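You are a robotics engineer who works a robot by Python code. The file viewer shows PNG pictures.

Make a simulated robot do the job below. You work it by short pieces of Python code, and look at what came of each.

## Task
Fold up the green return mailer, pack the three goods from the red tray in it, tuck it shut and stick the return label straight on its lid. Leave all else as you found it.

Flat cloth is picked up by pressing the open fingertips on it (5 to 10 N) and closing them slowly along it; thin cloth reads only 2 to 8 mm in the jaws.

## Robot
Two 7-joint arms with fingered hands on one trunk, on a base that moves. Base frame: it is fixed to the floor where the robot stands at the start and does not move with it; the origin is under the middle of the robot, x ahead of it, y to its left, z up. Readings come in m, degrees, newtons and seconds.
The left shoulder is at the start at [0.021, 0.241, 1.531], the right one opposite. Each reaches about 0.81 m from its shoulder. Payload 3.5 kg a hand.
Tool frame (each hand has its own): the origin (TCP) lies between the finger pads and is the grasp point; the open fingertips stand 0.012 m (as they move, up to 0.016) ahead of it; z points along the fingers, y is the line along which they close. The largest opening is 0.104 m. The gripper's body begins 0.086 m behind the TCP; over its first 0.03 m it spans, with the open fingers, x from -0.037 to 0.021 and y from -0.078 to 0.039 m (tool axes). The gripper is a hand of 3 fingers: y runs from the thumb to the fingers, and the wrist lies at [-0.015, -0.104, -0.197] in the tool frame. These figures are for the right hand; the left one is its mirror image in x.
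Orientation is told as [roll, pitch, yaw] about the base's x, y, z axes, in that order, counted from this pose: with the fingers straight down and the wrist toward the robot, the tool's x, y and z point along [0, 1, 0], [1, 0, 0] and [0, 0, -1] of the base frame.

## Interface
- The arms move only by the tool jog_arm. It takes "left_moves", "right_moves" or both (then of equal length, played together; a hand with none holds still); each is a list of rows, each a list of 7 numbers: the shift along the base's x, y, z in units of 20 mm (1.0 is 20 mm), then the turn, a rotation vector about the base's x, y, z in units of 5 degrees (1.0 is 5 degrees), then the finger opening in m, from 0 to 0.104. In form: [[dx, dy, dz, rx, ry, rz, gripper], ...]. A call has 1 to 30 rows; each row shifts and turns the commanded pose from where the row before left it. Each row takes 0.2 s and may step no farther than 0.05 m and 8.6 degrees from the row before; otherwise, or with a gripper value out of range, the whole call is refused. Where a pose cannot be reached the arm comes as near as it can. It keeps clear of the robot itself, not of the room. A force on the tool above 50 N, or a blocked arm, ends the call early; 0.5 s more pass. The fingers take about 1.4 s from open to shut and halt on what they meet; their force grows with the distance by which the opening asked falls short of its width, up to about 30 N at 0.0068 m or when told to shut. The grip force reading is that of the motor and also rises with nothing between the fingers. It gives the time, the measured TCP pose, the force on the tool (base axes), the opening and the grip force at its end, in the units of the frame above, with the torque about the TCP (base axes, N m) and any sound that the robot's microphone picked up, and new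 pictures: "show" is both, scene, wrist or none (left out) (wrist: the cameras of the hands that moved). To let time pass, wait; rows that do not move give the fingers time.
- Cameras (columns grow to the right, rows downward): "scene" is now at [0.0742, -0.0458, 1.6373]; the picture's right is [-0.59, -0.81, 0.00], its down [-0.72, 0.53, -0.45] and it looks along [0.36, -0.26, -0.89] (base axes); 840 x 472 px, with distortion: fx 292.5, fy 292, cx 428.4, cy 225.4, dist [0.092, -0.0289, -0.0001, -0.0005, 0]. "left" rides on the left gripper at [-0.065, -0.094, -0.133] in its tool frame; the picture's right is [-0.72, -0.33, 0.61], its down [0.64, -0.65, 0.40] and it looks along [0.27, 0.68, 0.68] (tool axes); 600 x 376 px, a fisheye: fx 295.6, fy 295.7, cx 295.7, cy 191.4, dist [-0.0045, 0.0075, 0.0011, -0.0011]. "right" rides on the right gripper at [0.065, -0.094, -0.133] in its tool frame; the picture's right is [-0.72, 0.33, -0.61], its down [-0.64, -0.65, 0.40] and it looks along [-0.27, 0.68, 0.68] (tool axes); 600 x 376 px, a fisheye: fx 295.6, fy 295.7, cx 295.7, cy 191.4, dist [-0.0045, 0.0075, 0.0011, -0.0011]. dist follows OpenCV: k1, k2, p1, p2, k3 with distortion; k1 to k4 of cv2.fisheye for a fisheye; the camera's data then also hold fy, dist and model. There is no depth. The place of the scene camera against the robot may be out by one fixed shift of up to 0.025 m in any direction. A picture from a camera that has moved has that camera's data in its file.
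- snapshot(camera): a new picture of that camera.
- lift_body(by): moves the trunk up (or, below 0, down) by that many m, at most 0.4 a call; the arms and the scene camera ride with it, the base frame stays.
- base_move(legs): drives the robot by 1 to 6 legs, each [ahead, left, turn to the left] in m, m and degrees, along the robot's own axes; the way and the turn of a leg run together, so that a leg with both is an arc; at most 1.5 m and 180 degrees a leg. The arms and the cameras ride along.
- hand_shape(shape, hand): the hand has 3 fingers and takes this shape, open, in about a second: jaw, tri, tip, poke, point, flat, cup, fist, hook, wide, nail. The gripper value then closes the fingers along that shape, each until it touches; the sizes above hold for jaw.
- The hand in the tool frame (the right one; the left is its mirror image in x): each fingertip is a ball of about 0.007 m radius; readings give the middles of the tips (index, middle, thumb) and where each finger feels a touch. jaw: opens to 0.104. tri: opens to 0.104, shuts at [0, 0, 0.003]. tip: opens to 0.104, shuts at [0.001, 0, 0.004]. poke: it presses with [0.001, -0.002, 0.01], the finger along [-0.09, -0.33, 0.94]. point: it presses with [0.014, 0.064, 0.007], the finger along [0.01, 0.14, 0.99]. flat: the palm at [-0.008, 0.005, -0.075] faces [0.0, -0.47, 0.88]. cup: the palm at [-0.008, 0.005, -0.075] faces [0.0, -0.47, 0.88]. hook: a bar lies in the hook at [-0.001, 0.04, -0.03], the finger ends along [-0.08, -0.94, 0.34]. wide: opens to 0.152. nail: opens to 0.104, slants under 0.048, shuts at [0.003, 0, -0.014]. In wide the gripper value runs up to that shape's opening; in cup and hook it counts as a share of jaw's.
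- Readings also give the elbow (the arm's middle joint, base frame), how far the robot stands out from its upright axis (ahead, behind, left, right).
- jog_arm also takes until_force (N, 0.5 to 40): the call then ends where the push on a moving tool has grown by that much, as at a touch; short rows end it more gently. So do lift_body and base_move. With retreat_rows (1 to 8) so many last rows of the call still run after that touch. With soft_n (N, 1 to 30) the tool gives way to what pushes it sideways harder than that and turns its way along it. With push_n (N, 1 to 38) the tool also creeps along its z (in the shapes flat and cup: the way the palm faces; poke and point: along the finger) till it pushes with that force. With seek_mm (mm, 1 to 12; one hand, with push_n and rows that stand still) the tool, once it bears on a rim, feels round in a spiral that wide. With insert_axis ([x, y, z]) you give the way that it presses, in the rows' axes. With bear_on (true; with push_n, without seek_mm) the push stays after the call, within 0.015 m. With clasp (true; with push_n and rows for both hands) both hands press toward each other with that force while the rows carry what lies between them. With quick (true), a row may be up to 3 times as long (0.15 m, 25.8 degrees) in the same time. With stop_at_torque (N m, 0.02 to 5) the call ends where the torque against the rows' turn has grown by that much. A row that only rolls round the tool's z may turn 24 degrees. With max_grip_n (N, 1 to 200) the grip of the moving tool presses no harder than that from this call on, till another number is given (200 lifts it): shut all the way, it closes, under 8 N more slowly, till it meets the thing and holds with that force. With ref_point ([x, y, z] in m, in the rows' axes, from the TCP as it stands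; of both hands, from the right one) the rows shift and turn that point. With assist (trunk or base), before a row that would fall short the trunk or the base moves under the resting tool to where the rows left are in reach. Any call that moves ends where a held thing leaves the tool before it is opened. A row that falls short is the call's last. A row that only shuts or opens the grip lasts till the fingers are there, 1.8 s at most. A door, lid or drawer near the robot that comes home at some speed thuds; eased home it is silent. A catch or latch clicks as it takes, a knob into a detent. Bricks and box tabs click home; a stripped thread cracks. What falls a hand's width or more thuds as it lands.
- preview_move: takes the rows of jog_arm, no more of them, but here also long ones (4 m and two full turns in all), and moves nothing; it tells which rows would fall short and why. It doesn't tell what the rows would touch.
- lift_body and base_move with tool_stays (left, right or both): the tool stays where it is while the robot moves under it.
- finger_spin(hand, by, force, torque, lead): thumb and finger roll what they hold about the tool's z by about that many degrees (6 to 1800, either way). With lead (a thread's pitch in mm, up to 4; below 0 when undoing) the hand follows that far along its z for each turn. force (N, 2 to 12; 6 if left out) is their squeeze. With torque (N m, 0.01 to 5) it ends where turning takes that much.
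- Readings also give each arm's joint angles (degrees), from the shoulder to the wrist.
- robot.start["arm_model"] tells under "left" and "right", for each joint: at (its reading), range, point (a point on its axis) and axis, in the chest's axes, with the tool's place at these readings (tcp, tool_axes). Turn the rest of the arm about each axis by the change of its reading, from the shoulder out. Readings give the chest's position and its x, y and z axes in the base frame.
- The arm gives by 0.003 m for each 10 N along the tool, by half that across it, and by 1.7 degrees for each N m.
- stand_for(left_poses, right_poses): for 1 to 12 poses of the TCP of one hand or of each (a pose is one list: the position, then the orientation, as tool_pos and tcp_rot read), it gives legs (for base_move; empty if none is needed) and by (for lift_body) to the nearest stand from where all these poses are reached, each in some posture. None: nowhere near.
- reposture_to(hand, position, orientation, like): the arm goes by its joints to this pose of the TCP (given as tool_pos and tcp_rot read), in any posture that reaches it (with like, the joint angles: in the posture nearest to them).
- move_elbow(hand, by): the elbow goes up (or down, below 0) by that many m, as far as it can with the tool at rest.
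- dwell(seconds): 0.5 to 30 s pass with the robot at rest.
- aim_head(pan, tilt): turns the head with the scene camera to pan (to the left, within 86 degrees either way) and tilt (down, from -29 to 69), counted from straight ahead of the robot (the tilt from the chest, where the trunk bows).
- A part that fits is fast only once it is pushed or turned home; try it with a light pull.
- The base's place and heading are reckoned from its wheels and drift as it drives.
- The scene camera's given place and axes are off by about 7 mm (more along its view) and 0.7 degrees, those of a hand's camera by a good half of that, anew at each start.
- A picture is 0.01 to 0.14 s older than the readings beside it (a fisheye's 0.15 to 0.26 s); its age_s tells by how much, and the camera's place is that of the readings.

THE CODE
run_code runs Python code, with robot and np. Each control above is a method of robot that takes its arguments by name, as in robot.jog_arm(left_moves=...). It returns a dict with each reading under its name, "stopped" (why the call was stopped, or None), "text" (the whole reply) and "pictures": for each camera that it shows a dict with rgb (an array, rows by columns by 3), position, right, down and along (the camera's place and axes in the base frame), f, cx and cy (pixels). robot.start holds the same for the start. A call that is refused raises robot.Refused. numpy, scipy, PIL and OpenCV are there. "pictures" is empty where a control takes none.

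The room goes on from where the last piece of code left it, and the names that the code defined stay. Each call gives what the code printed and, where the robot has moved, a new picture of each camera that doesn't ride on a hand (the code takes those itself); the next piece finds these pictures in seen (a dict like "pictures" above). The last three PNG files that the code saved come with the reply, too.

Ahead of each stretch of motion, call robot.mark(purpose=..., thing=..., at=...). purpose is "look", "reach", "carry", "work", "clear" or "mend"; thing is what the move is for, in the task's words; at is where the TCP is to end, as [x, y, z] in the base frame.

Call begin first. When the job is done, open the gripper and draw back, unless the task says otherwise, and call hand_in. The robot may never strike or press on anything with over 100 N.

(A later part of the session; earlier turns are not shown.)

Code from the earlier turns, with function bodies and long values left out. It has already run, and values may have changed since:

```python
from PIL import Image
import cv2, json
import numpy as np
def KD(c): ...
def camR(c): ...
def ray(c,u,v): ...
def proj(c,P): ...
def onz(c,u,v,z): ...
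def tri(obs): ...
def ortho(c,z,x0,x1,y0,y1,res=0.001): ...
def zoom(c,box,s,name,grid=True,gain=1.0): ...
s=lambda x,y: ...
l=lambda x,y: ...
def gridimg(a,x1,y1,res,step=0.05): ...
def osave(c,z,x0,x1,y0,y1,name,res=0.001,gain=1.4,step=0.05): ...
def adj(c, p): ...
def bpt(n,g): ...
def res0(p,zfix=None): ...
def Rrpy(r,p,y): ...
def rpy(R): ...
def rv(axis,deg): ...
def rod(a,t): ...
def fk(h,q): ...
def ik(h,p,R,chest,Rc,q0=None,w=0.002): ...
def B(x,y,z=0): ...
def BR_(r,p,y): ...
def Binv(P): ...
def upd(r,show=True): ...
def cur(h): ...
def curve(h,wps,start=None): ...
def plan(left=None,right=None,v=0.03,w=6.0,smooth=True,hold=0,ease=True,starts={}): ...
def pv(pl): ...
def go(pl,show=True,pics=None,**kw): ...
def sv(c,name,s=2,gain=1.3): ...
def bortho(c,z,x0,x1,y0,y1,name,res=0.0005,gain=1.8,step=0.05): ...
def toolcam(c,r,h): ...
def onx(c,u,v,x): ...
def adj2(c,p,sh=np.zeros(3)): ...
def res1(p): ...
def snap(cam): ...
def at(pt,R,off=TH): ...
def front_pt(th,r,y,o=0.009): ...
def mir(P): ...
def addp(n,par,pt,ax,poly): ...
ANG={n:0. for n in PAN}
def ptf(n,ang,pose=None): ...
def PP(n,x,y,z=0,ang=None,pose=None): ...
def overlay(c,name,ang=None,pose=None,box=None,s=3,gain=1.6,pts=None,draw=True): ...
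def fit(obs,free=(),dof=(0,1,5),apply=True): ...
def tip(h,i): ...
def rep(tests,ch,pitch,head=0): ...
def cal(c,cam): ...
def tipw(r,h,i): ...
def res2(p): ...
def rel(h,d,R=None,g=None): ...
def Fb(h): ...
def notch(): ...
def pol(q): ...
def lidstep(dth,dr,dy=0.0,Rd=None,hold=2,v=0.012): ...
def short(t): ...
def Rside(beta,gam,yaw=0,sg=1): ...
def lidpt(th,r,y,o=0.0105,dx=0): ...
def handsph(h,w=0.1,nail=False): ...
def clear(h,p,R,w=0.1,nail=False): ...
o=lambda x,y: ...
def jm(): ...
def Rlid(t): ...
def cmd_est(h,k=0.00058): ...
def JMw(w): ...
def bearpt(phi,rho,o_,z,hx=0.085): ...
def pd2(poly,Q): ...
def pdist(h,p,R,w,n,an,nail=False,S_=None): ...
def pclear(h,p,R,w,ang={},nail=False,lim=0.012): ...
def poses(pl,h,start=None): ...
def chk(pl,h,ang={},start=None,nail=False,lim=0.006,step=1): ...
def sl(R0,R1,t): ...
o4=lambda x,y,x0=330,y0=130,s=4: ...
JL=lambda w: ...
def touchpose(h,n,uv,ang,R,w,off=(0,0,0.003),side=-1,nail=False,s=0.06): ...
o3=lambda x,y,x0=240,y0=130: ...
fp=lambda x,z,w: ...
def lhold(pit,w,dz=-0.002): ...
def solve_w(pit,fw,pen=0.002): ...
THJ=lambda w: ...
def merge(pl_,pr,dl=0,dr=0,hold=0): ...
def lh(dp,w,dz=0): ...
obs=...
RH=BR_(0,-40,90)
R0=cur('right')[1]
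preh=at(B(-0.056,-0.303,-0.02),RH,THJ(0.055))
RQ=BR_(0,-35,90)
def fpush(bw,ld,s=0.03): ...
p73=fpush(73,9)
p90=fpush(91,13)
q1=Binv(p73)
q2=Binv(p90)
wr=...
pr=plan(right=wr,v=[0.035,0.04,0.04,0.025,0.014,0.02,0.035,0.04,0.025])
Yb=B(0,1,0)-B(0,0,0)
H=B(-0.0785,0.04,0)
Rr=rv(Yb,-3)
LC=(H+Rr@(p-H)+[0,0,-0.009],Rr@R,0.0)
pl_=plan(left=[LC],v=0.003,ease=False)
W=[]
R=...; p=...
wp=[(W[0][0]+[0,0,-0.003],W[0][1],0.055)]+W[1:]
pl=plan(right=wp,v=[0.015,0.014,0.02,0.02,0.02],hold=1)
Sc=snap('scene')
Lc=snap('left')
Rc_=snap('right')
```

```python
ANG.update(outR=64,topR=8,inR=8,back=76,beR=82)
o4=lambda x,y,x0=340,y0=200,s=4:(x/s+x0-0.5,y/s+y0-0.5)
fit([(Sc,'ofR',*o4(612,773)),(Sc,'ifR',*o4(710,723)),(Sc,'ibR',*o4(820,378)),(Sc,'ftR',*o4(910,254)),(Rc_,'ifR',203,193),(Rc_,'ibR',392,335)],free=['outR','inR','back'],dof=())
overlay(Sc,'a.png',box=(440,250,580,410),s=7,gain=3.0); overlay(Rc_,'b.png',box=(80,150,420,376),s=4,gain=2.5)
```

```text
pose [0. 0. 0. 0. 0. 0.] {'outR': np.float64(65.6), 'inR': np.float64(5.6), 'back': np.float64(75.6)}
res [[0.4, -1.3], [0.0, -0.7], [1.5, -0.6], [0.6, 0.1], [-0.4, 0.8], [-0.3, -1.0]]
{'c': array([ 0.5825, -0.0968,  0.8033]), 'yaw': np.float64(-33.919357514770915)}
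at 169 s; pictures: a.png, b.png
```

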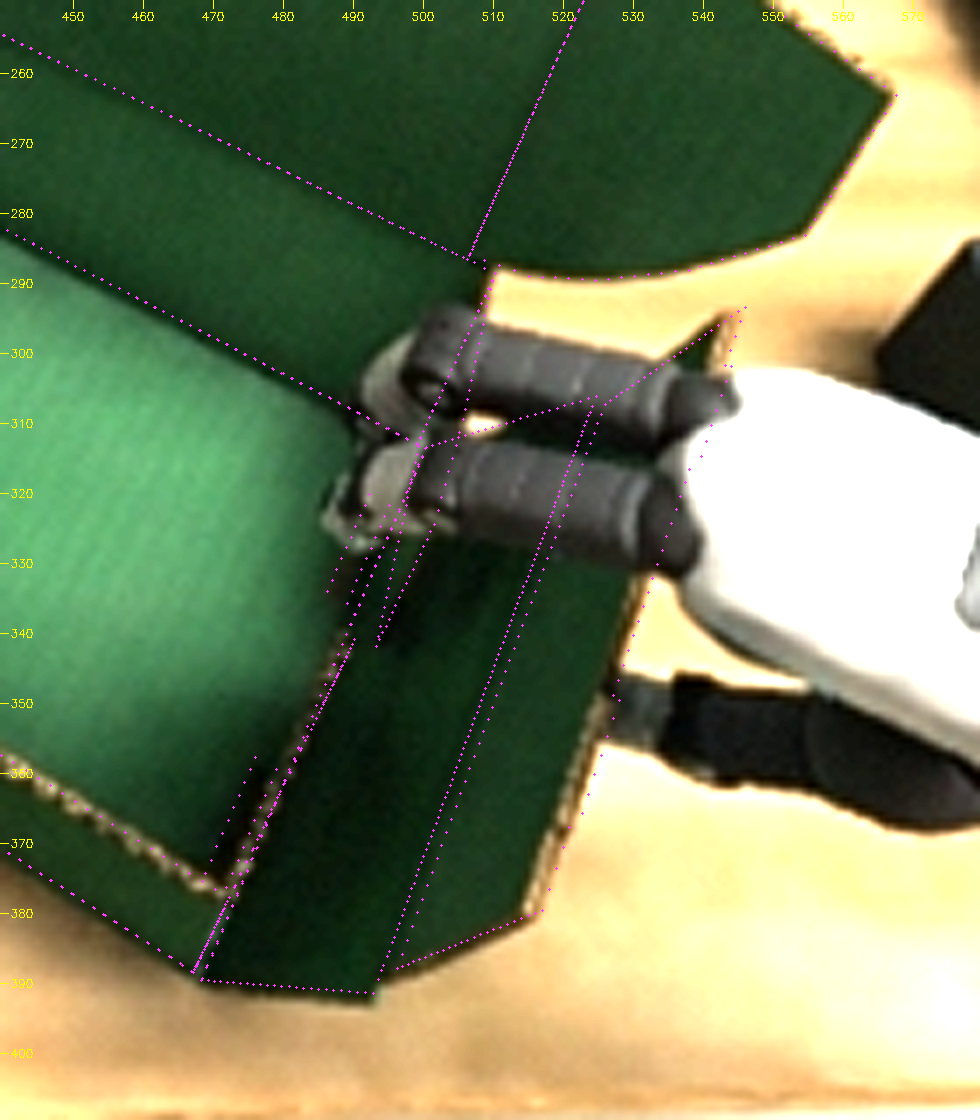

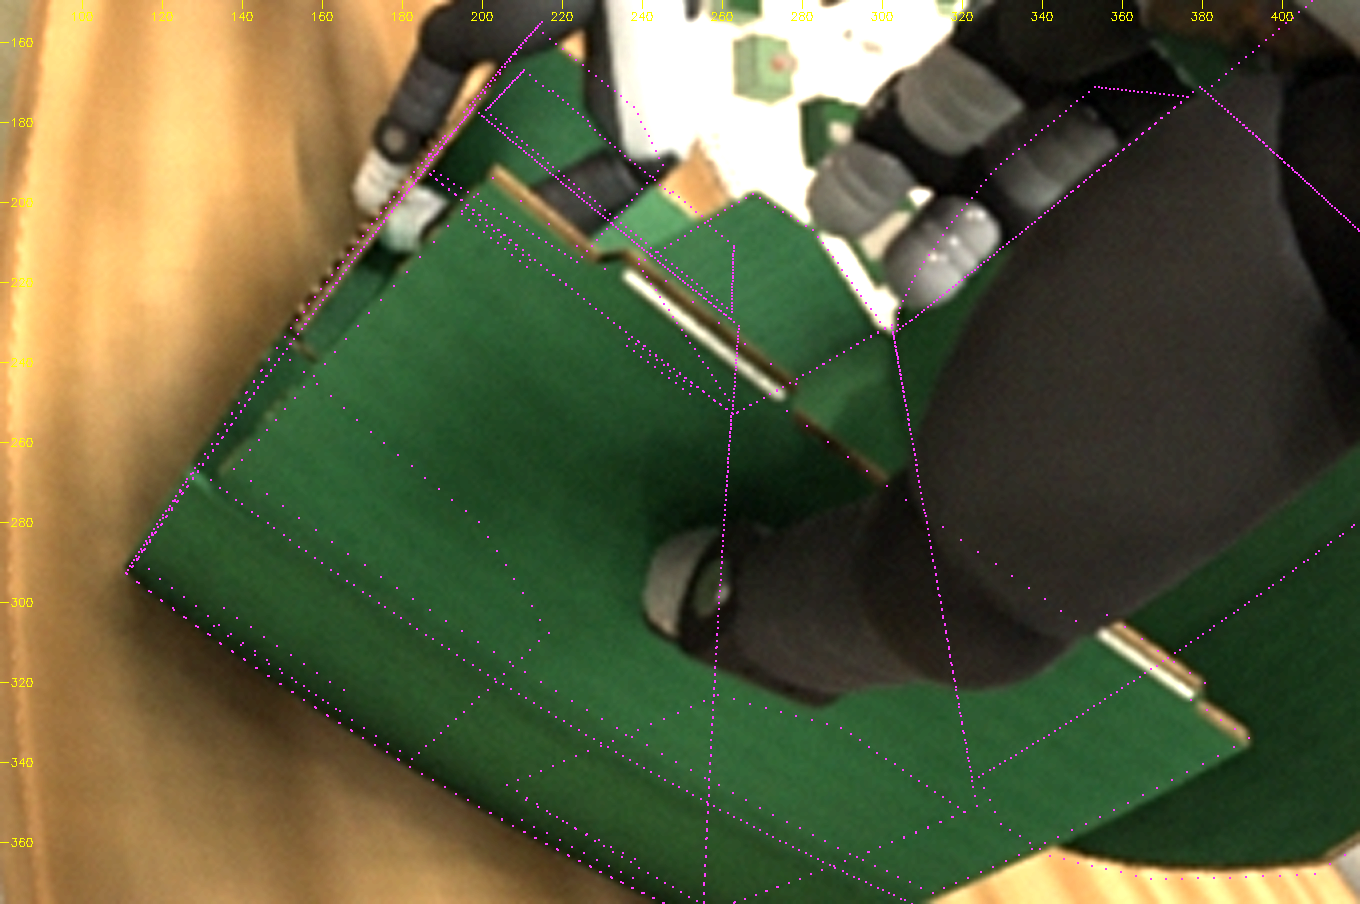

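```python
def roll_an(o,c,sd='R'): return {'out'+sd:o,'top'+sd:c/2,'in'+sd:c/2,'fe'+sd:90,'be'+sd:90}
W=[]
for o,c,pit,w,rr,X_ in [(78,18,-30,0.055,0.048,-0.01),(88,28,-28,0.055,0.047,-0.005),(90,50,-27,0.052,0.046,-0.003),(90,70,-25,0.046,0.045,-0.003)]:
    R=BR_(0,pit,90); an=roll_an(o,c)
    p=touchpose('right','inR',(X_,-0.2065-rr),an,R,w,off=THJ(w),s=0.015); W.append((p,R,w))
    print(o,c,np.round(Binv(p),3),np.round(Binv(p+R@THJ(w)),3),pclear('right',p,R,w,an))
def hclear(pl_,pr_):
    A=handsph('left',pl_[2]); Bq=handsph('right',pr_[2]); PA=A[:,:3]@pl_[1].T+pl_[0]; PB=Bq[:,:3]@pr_[1].T+pr_[0]
    return round(float((np.linalg.norm(PA[:,None]-PB[None],axis=2)-A[:,3:4]-Bq[None,:,3]).min()),3)
print('hands',[hclear((*cur('left'),0.0),w_) for w_ in W])
pl=plan(right=W,v=0.014,hold=1); pv(pl)
robot.mark(purpose='work',thing='right side wall of the mailer',at=list(W[-1][0]))
r=go(pl); print(Fb('left'),Fb('right'),[np.round(Binv(tip(h,i)),4) for h in ('right',) for i in range(3)])
Sc=snap('scene'); Lc=snap('left'); Rc_=snap('right'); ANG.update(roll_an(90,70))
overlay(Sc,'a.png',box=(380,220,600,420),s=5,gain=2.3); overlay(Lc,'c.png',s=2,gain=2.2); overlay(Rc_,'b.png',s=2,gain=2)
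```

```text
78 18 [-0.01  -0.115  0.151] [-0.01  -0.143  0.132] {'inR': (0.0, 40)}
88 28 [-0.005 -0.082  0.15 ] [-0.005 -0.111  0.132] {'inR': (-0.0, 40)}
90 50 [-0.003 -0.061  0.139] [-0.003 -0.09   0.122] {'inR': (-0.0, 40)}
90 70 [-0.003 -0.052  0.123] [-0.003 -0.079  0.109] {'inR': (-0.0, 40)}
hands [0.108, 0.081, 0.062, 0.051]
10 rows: every row is in reach
right fingertips at the last pose, as now bent (base frame): [[0.566, -0.107, 0.937], [0.58, -0.117, 0.937], [0.535, -0.164, 0.908]]
stopped: None | t 171.0
left pos [0.5395, -0.0204, 0.8248] box [-0.0783  0.0394  0.0215] rot [-0.9, 13.8, -34.2] F [-0.9, 0.8, 16.6] T [-0.05, -0.06, 0.0] w 0.0065 gf 30.6 q [20.8, 13.7, -50.4, 101.0, 15.5, -78.5, 18.6]
right pos [0.5538, -0.1395, 0.9271] box [ 0.0001 -0.0515  0.1238] rot [-0.1, -24.8, 56.3] F [-1.2, 0.0, 5.1] T [-0.1, 0.08, -0.01] w 0.0446 gf 0.1 q [45.5, 57.5, -84.6, 120.7, 7.9, -16.3, 45.4]
  > left_touch: [[-0.0048, 0.0004, 0.0027], [0.0078, 0.0008, 0.0041], [-0.0003, -0.0032, -0.0001]]
  > right_touch: [-, -, [0.0039, -0.0325, 0.0123]]
  > right joints allow a turn about the tool's z of: [130.0, -280.0]
[-1.1933  0.1616 16.6   ] [-0.9958 -0.6696  5.1   ] [array([-0.0064, -0.0221,  0.1329]), array([ 0.0106, -0.0227,  0.1329]), array([ 0.0004, -0.0765,  0.1082])]
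at 171 s; pictures: scene, a.png, c.png, b.png
```

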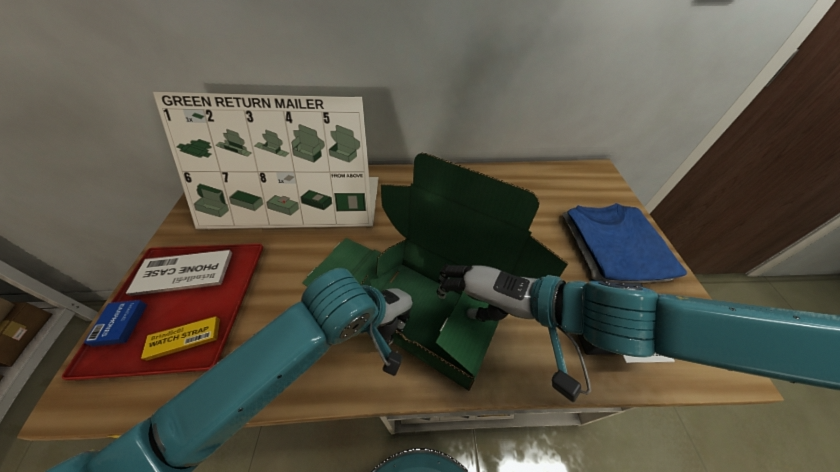

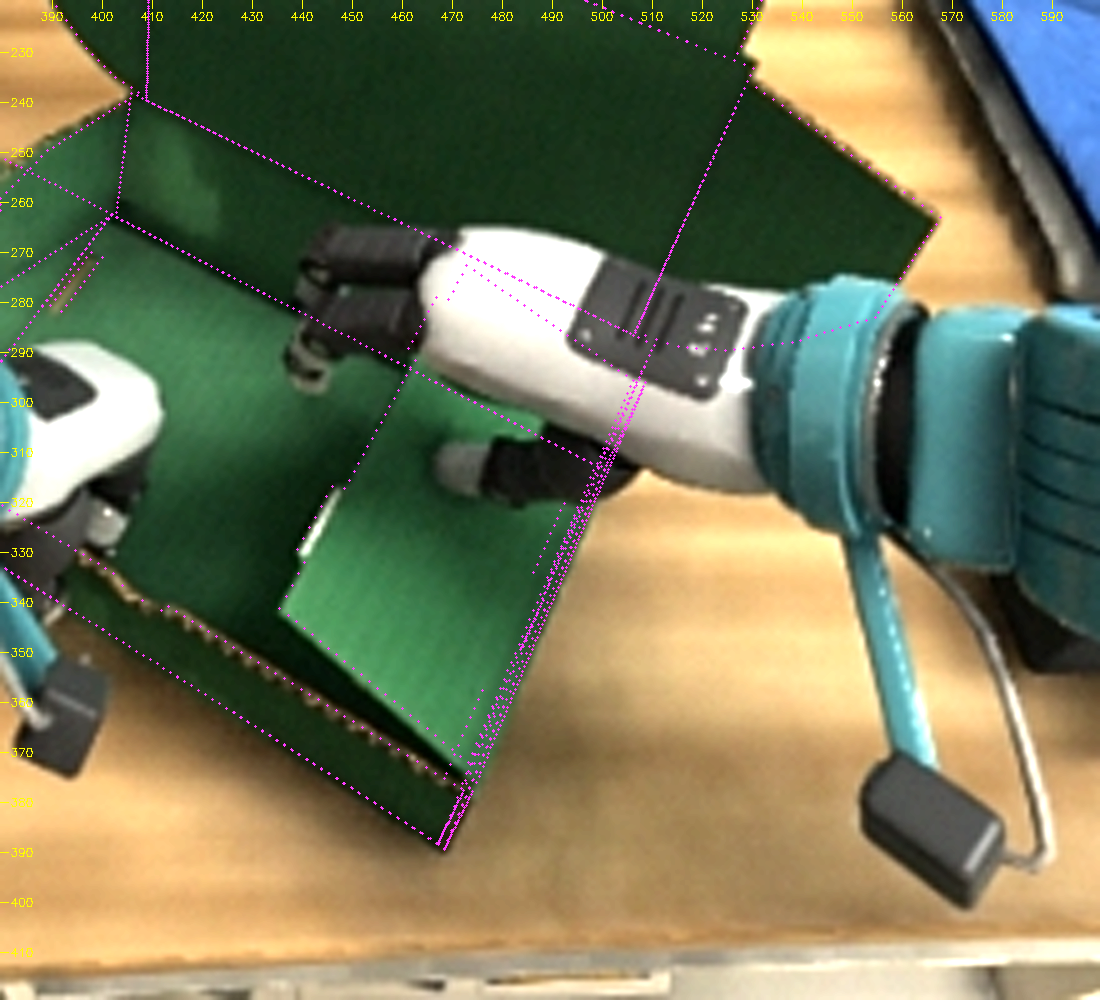

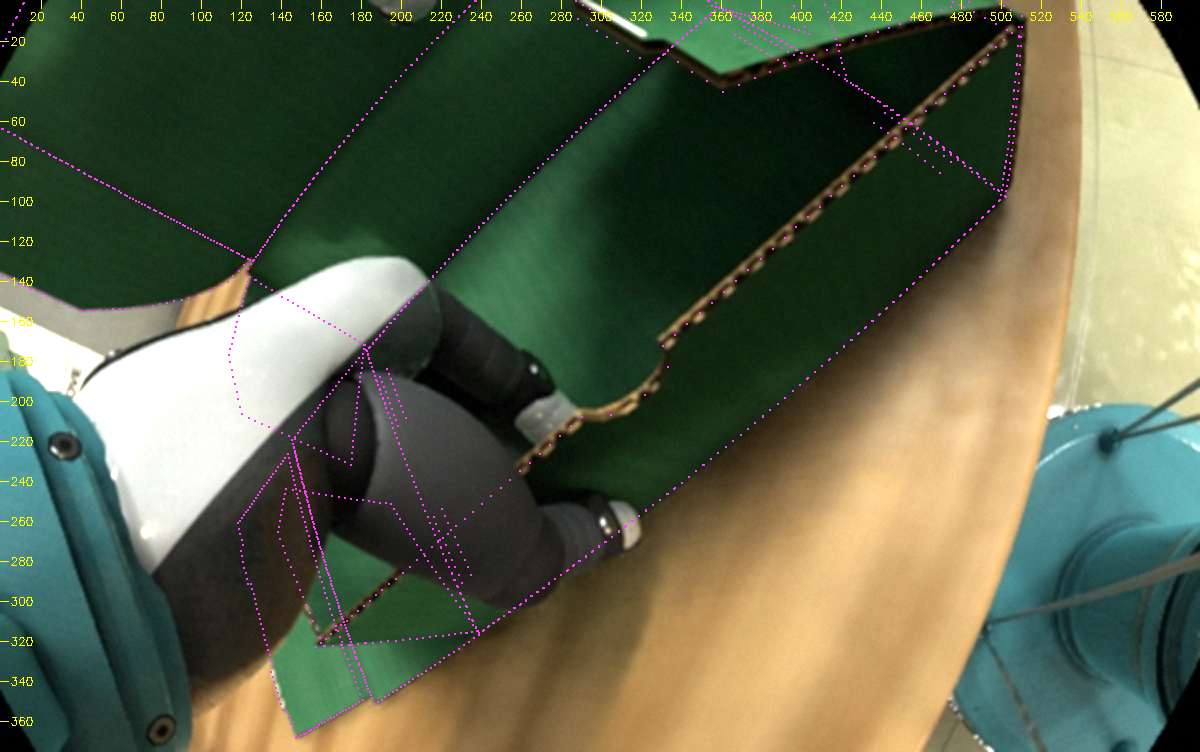

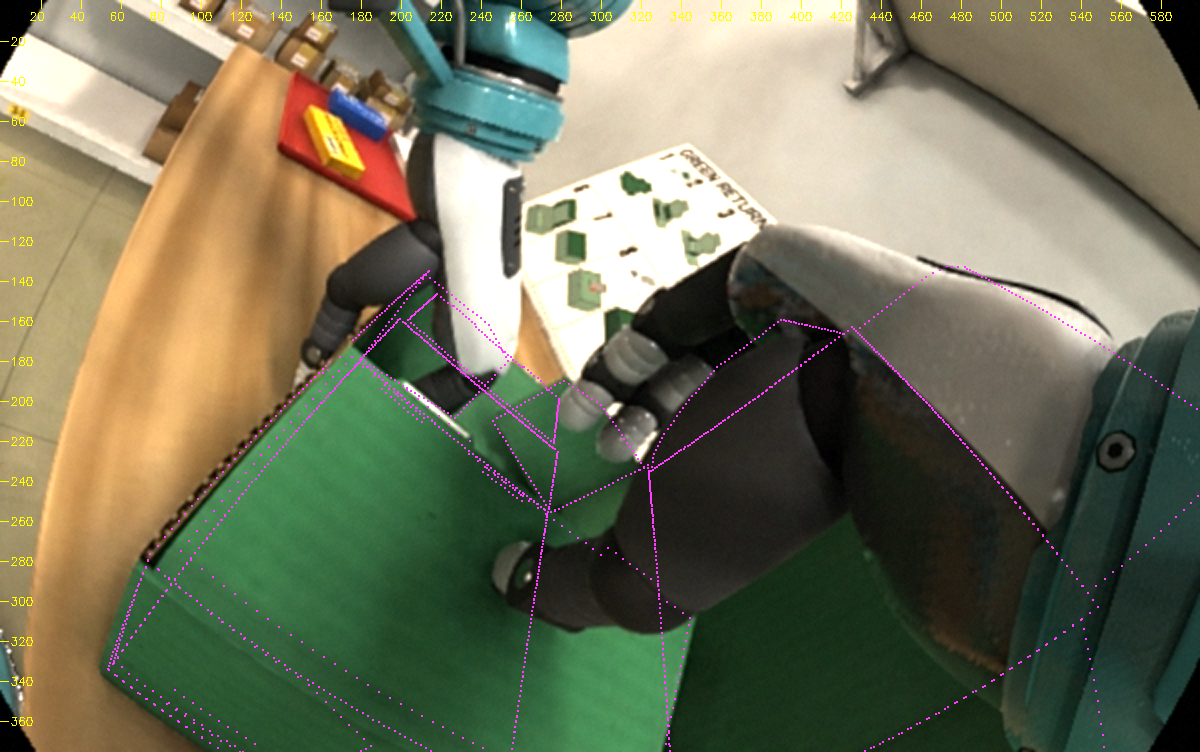

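```python
def roll_thumb(h,c,pit,w,rr,X_,sd='R',o=90):
    sg=-1 if sd=='R' else 1; R=BR_(0,pit,-90*sg); an=roll_an(o,c,sd)
    return (touchpose(h,'in'+sd,(X_,sg*(0.2065+rr)),an,R,w,off=THJ(w),s=0.012),R,w)
def roll_fing(h,c,pit,rr,X_,w=None,ty=None,sd='R'):
    sg=-1 if sd=='R' else 1; R=BR_(0,pit,-90*sg); an={**ANG,**roll_an(90,c,sd)}
    Rp,t=ptf('in'+sd,an); f=t+Rp@np.array([X_,sg*(0.2065+rr),-0.0025-0.007])
    if w is None: w=max(0.0,(ty-sg*Binv(f)[1])/np.cos(np.radians(pit))-0.014)
    off=JMw(w)*([-1,1,1] if h=='left' else 1)
    return (at(f,R,off),R,w)
W=[roll_thumb('right',82,-20,0.022,0.044,0.0),roll_thumb('right',91,-9,0.003,0.042,0.0)]
cs=[82,91]
for c,pit,rr,w,ty in [(94,3,0.057,0.012,None),(97,12,0.057,0.05,None),(106,13,0.058,None,0.142),(122,9,0.059,None,0.141),(138,4,0.06,None,0.136),(152,1,0.06,None,0.133)]:
    W.append(roll_fing('right',c,pit,rr,0.003,w,ty)); cs.append(c)
for c,(p,R,w) in zip(cs,W): print(c,np.round(Binv(p),3),round(w,3),'th',np.round(Binv(p+R@THJ(w)),3),'fi',np.round(Binv(p+R@JMw(w)),3),pclear('right',p,R,w,roll_an(90,c),lim=0.008),hclear((*cur('left'),0.0),(p,R,w)))
pl=plan(right=W,v=[0.007,0.006,0.008,0.007,0.008,0.009,0.009,0.009],w=5,hold=1); pv(pl); print(np.round([x[6] for x in pl['right_moves']],3))
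```

```text
82 [-0.    -0.058  0.108] 0.022 th [-0.    -0.074  0.1  ] fi [ 0.003 -0.04   0.11 ] {'inR': (0.0, 40)} 0.06
91 [-0.    -0.066  0.096] 0.003 th [-0.    -0.074  0.093] fi [ 0.003 -0.057  0.094] {'inR': (-0.0, 40)} 0.067
94 [ 0.    -0.071  0.092] 0.012 th [ 0.    -0.084  0.091] fi [ 0.003 -0.058  0.088] {'inR': (0.0002, 40)} 0.059
97 [ 0.    -0.089  0.095] 0.05 th [ 0.   -0.12  0.1 ] fi [ 0.003 -0.058  0.085] {'topR': (0.0078, 40), 'inR': (0.0007, 60)} 0.057
106 [ 0.    -0.099  0.089] 0.073 th [ 0.    -0.142  0.096] fi [ 0.003 -0.057  0.075] {'inR': (0.0007, 50)} 0.056
122 [ 0.    -0.1    0.068] 0.068 th [ 0.    -0.141  0.072] fi [ 0.003 -0.06   0.058] {'inR': (0.0006, 60)} 0.058
138 [ 0.    -0.101  0.048] 0.055 th [ 0.    -0.136  0.048] fi [ 0.003 -0.067  0.042] {'outR': (0.0039, 40), 'topR': (0.0077, 34), 'inR': (0.0005, 50)} 0.067
152 [ 0.    -0.105  0.035] 0.041 th [ 0.    -0.133  0.033] fi [ 0.003 -0.078  0.031] {'feR': (0.0053, 40), 'outR': (0.001, 40), 'inR': (0.0003, 50)} 0.079
20 rows: every row is in reach
right fingertips at the last pose, as now bent (base frame): [[0.534, -0.155, 0.833], [0.548, -0.164, 0.833], [0.506, -0.207, 0.835]]
[0.041 0.032 0.023 0.015 0.007 0.005 0.008 0.012 0.026 0.04  0.055 0.07
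 0.071 0.069 0.066 0.06  0.054 0.046 0.041 0.041]
at 171 s; pictures: scene
```

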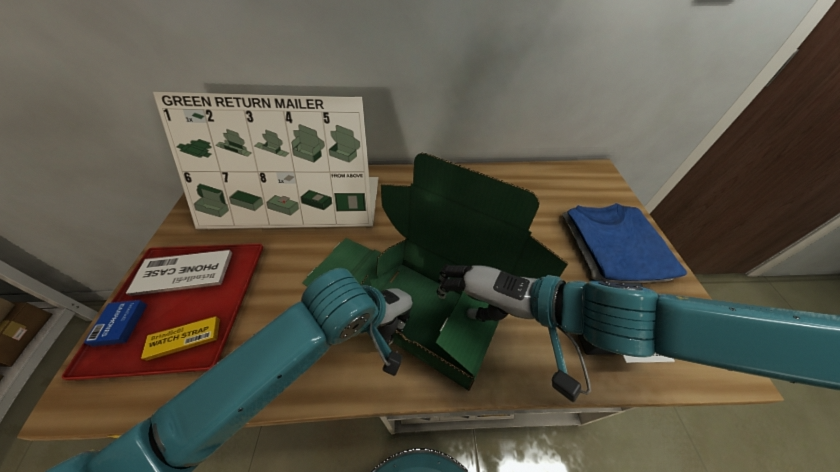

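```python
pl=plan(right=W[:5],v=[0.007,0.006,0.008,0.0055,0.006],w=5,hold=1)
robot.mark(purpose='work',thing='right inner wall of the mailer',at=list(W[4][0]))
r=go(pl); print(Fb('left'),Fb('right'),[np.round(Binv(tip(h,i)),4) for h in ('right',) for i in range(3)])
Sc=snap('scene'); Lc=snap('left'); Rc_=snap('right'); ANG.update(roll_an(90,106))
overlay(Sc,'a.png',box=(380,220,600,420),s=5,gain=2.3); overlay(Lc,'c.png',s=2,gain=2.2); overlay(Rc_,'b.png',s=2,gain=2)
```

```text
stopped: None | t 174.5
left pos [0.5395, -0.0204, 0.8248] box [-0.0783  0.0394  0.0215] rot [-0.9, 13.7, -34.2] F [-0.4, 0.1, 16.4] T [-0.05, -0.05, 0.0] w 0.0065 gf 30.3 q [20.8, 13.7, -50.4, 101.0, 15.5, -78.5, 18.6]
right pos [0.5292, -0.1743, 0.8987] box [-0.0009 -0.0941  0.0954] rot [-0.3, 11.1, 56.4] F [1.5, 3.6, 12.5] T [0.51, -0.5, 0.13] w 0.0767 gf 0.1 q [76.9, 45.5, -109.2, 119.7, 48.0, -47.2, 32.7]
  > left_touch: [[-0.0043, 0.0, 0.0032], [0.0079, 0.0006, 0.0041], [0.0002, -0.0029, 0.0001]]
  > right_touch: [[0.0059, 0.0507, 0.0091], [-0.0113, 0.0515, 0.0092], -]
  > right joints allow a turn about the tool's z of: [90.0, -190.0]
[-0.3877 -0.1402 16.4   ] [-0.7642  3.8244 12.5   ] [array([-0.007 , -0.0463,  0.0839]), array([ 0.0094, -0.0442,  0.0829]), array([-0.0009, -0.1377,  0.1015])]
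at 174 s; pictures: scene, a.png, c.png, b.png
```

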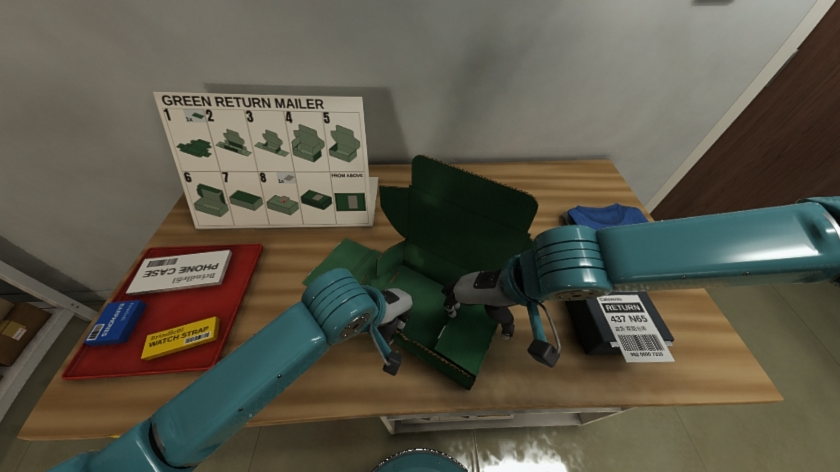

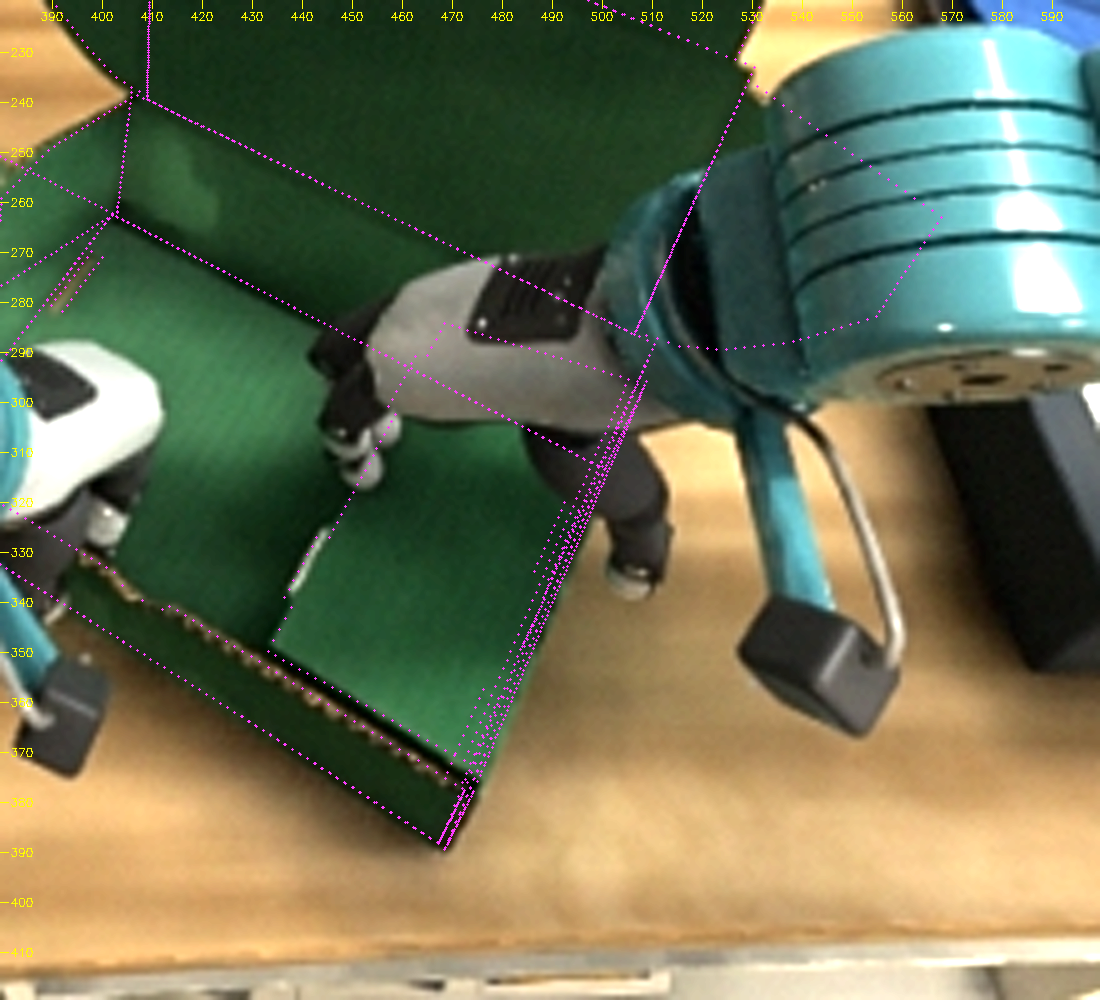

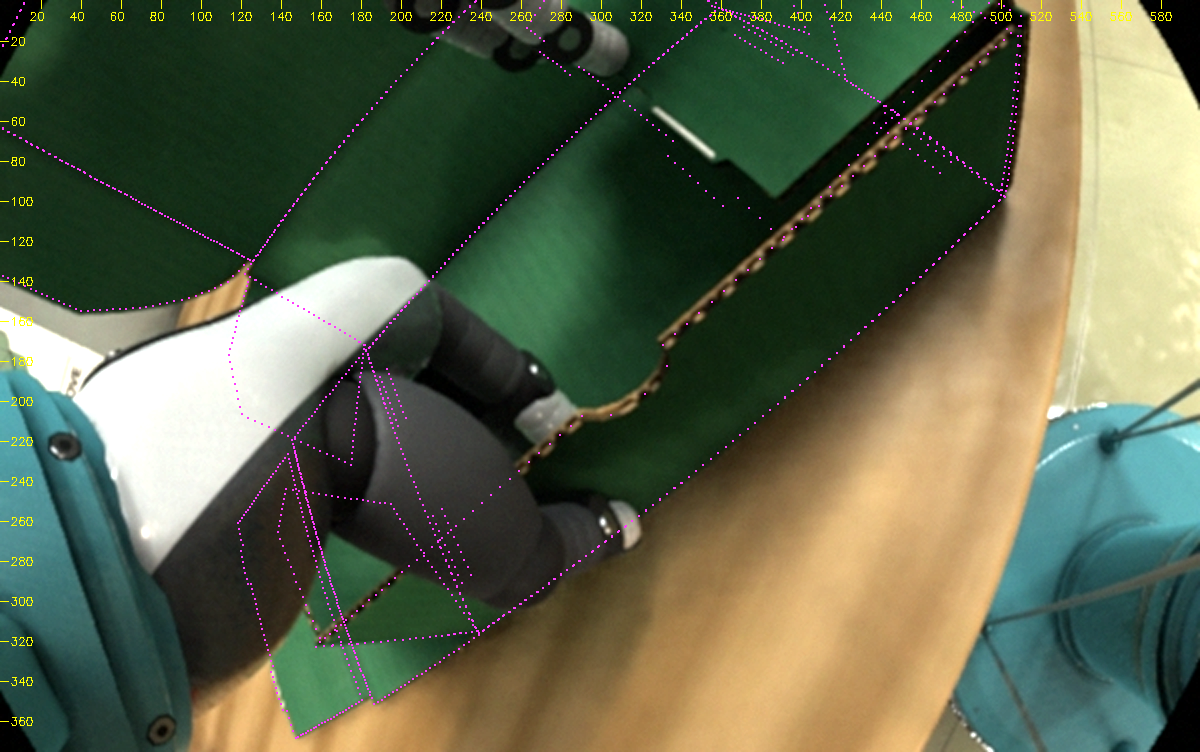

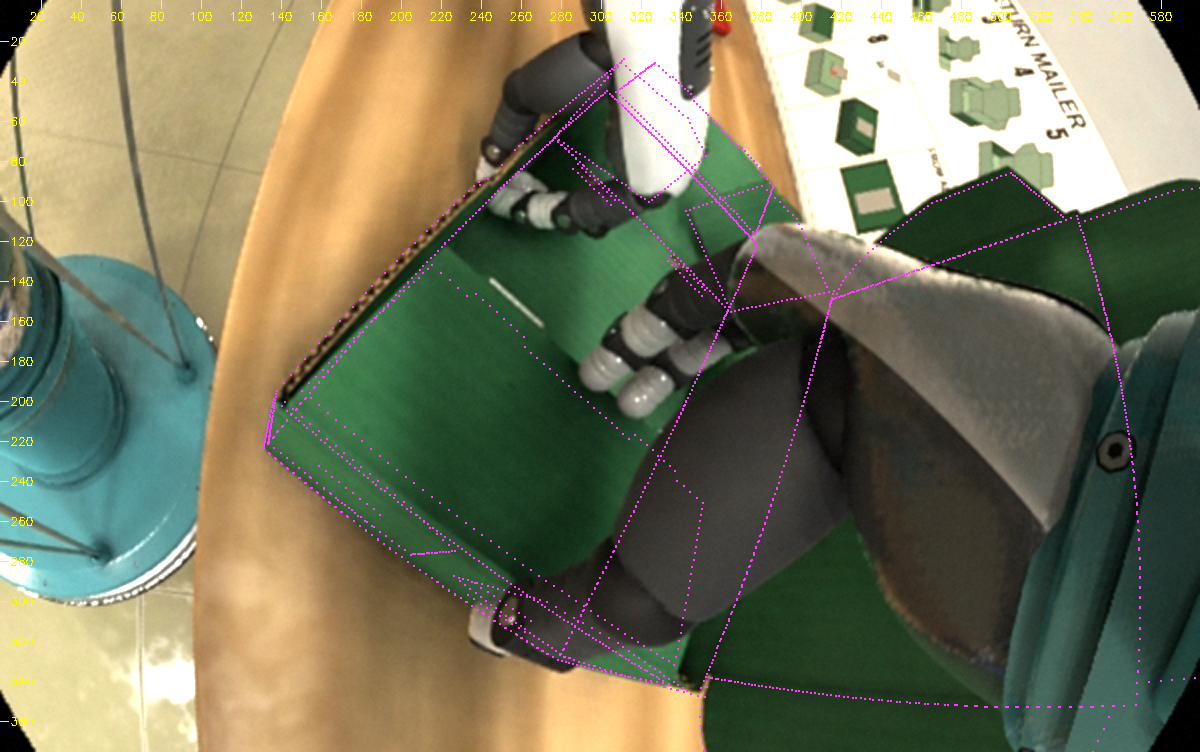

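```python
ANG.update(roll_an(89,97))
fit([(Lc,'ifR',387.5,98),(Rc_,'ifR',222,122),(Sc,'ifR',433,348)],free=['outR','inR'],dof=())
def gam(c,box,s,name,g=0.45,k=1.0):
    x0,y0,x1,y1=box; a=cv2.resize(c['rgb'][y0:y1,x0:x1],None,fx=s,fy=s,interpolation=cv2.INTER_CUBIC)
    Image.fromarray(np.clip(255*(a/255.*k)**g,0,255).astype(np.uint8)).save(name)
gam(Lc,(260,0,560,160),4,'a.png',0.45,2.5); gam(Rc_,(220,240,440,376),5,'b.png',0.5,2.0)
overlay(Rc_,'c.png',box=(100,80,440,376),s=3,gain=2.2)
```

```text
pose [0. 0. 0. 0. 0. 0.] {'outR': np.float64(87.0), 'inR': np.float64(48.7)}
res [[-2.5, -0.1], [-0.7, 1.5], [1.4, -0.6]]
{'c': array([ 0.5825, -0.0968,  0.8033]), 'yaw': np.float64(-33.919357514770915)}
at 174 s; pictures: a.png, b.png, c.png
```

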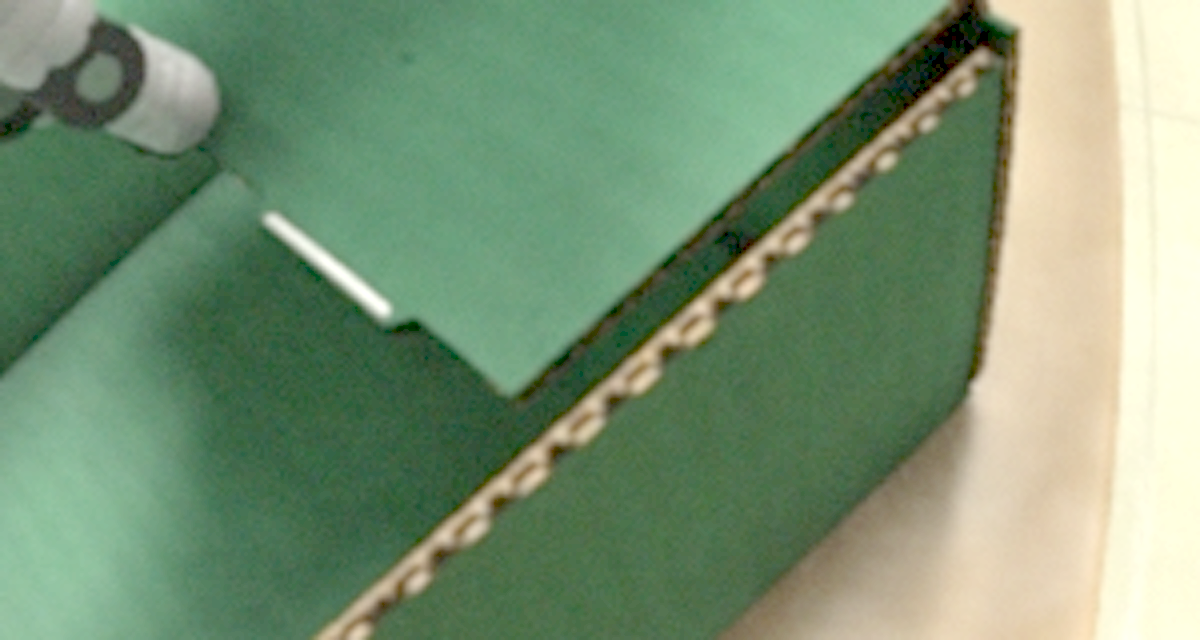

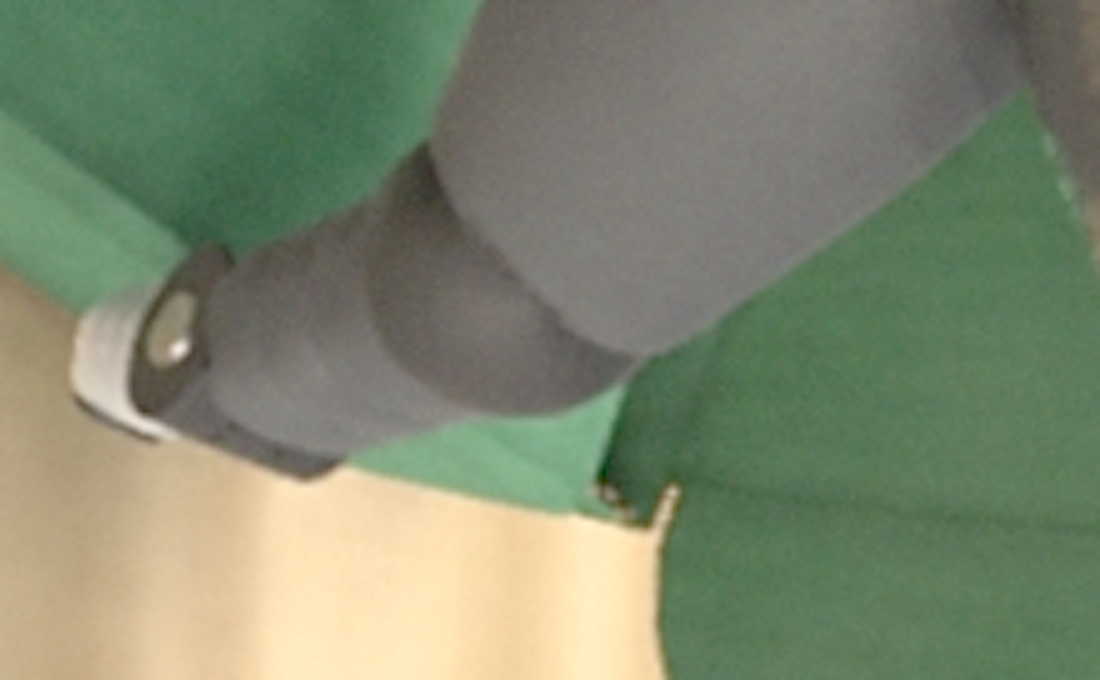

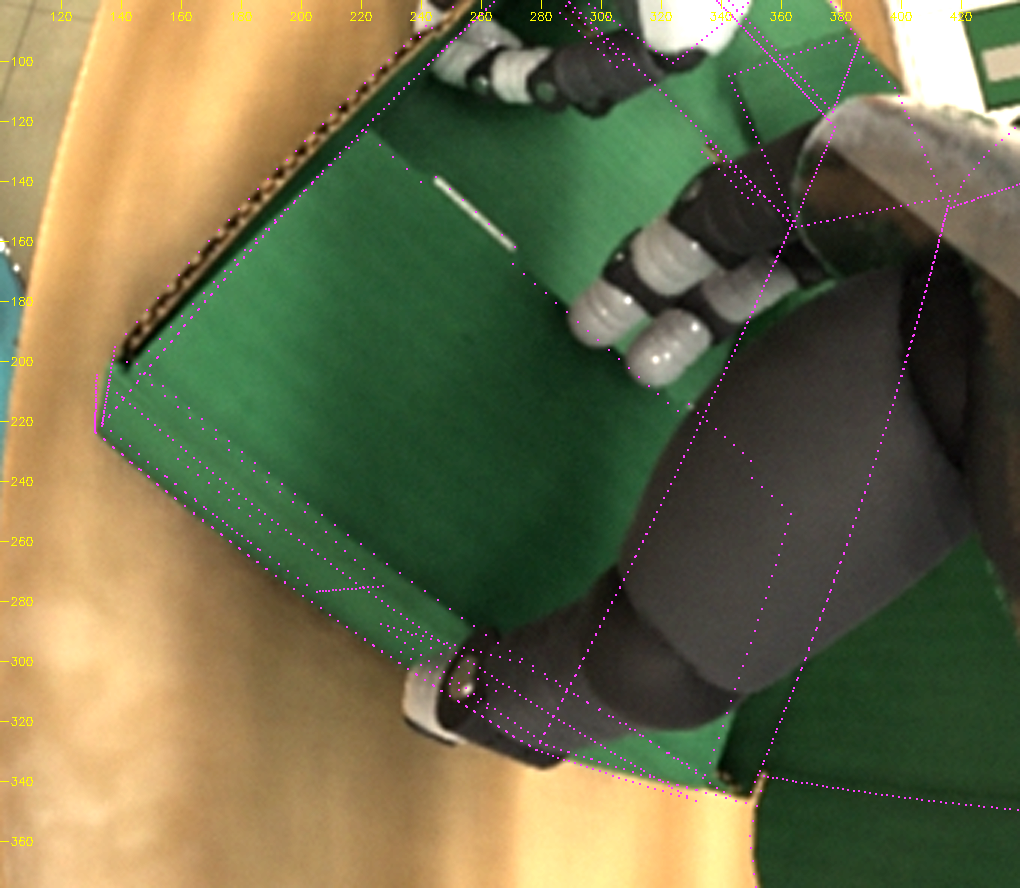

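```python
S0=Sc
r=upd(robot.dwell(seconds=2.0)); print(Fb('right'),[np.round(Binv(tip('right',i)),4) for i in range(3)])
Sc=snap('scene'); Rc_=snap('right'); Lc=snap('left')
a=np.hstack([cv2.resize(c['rgb'][140:260,360:470],None,fx=5,fy=5,interpolation=cv2.INTER_CUBIC) for c in (S0,Sc)]); Image.fromarray(np.clip(a*1.8,0,255).astype(np.uint8)).save('a.png')
overlay(Rc_,'b.png',box=(290,290,390,376),s=9,gain=2.6)
overlay(Rc_,'c.png',box=(115,170,215,256),s=9,gain=2.6)
```

```text
stopped: None | t 176.5
left pos [0.5395, -0.0204, 0.8248] box [-0.0783  0.0394  0.0215] rot [-0.9, 13.7, -34.2] F [-0.6, -1.8, 15.7] T [-0.04, -0.13, 0.01] w 0.0065 gf 30.0 q [20.8, 13.7, -50.4, 101.0, 15.5, -78.5, 18.6]
right pos [0.5315, -0.1721, 0.9002] box [-0.0003 -0.091   0.0969] rot [-0.4, 11.0, 56.5] F [3.8, 7.9, 15.3] T [0.54, -0.52, 0.23] w 0.0718 gf 0.1 q [77.2, 45.1, -109.1, 119.7, 48.1, -47.5, 32.7]
  > left_mean force: [-0.1, -0.87, 16.3]
  > left_touch: [[-0.0047, 0.0003, 0.0028], [0.008, 0.0015, 0.0046], [-0.0005, -0.0034, -0.0002]]
  > right_mean force: [3.24, 7.43, 14.5]
  > right_touch: [-, [-0.0115, 0.0415, 0.0102], -]
[-1.4575  7.9736 14.5   ] [array([-0.0075, -0.0499,  0.0855]), array([ 0.0107, -0.0491,  0.0857]), array([-0.0001, -0.1346,  0.1029])]
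at 176 s; pictures: scene, a.png, b.png, c.png
```

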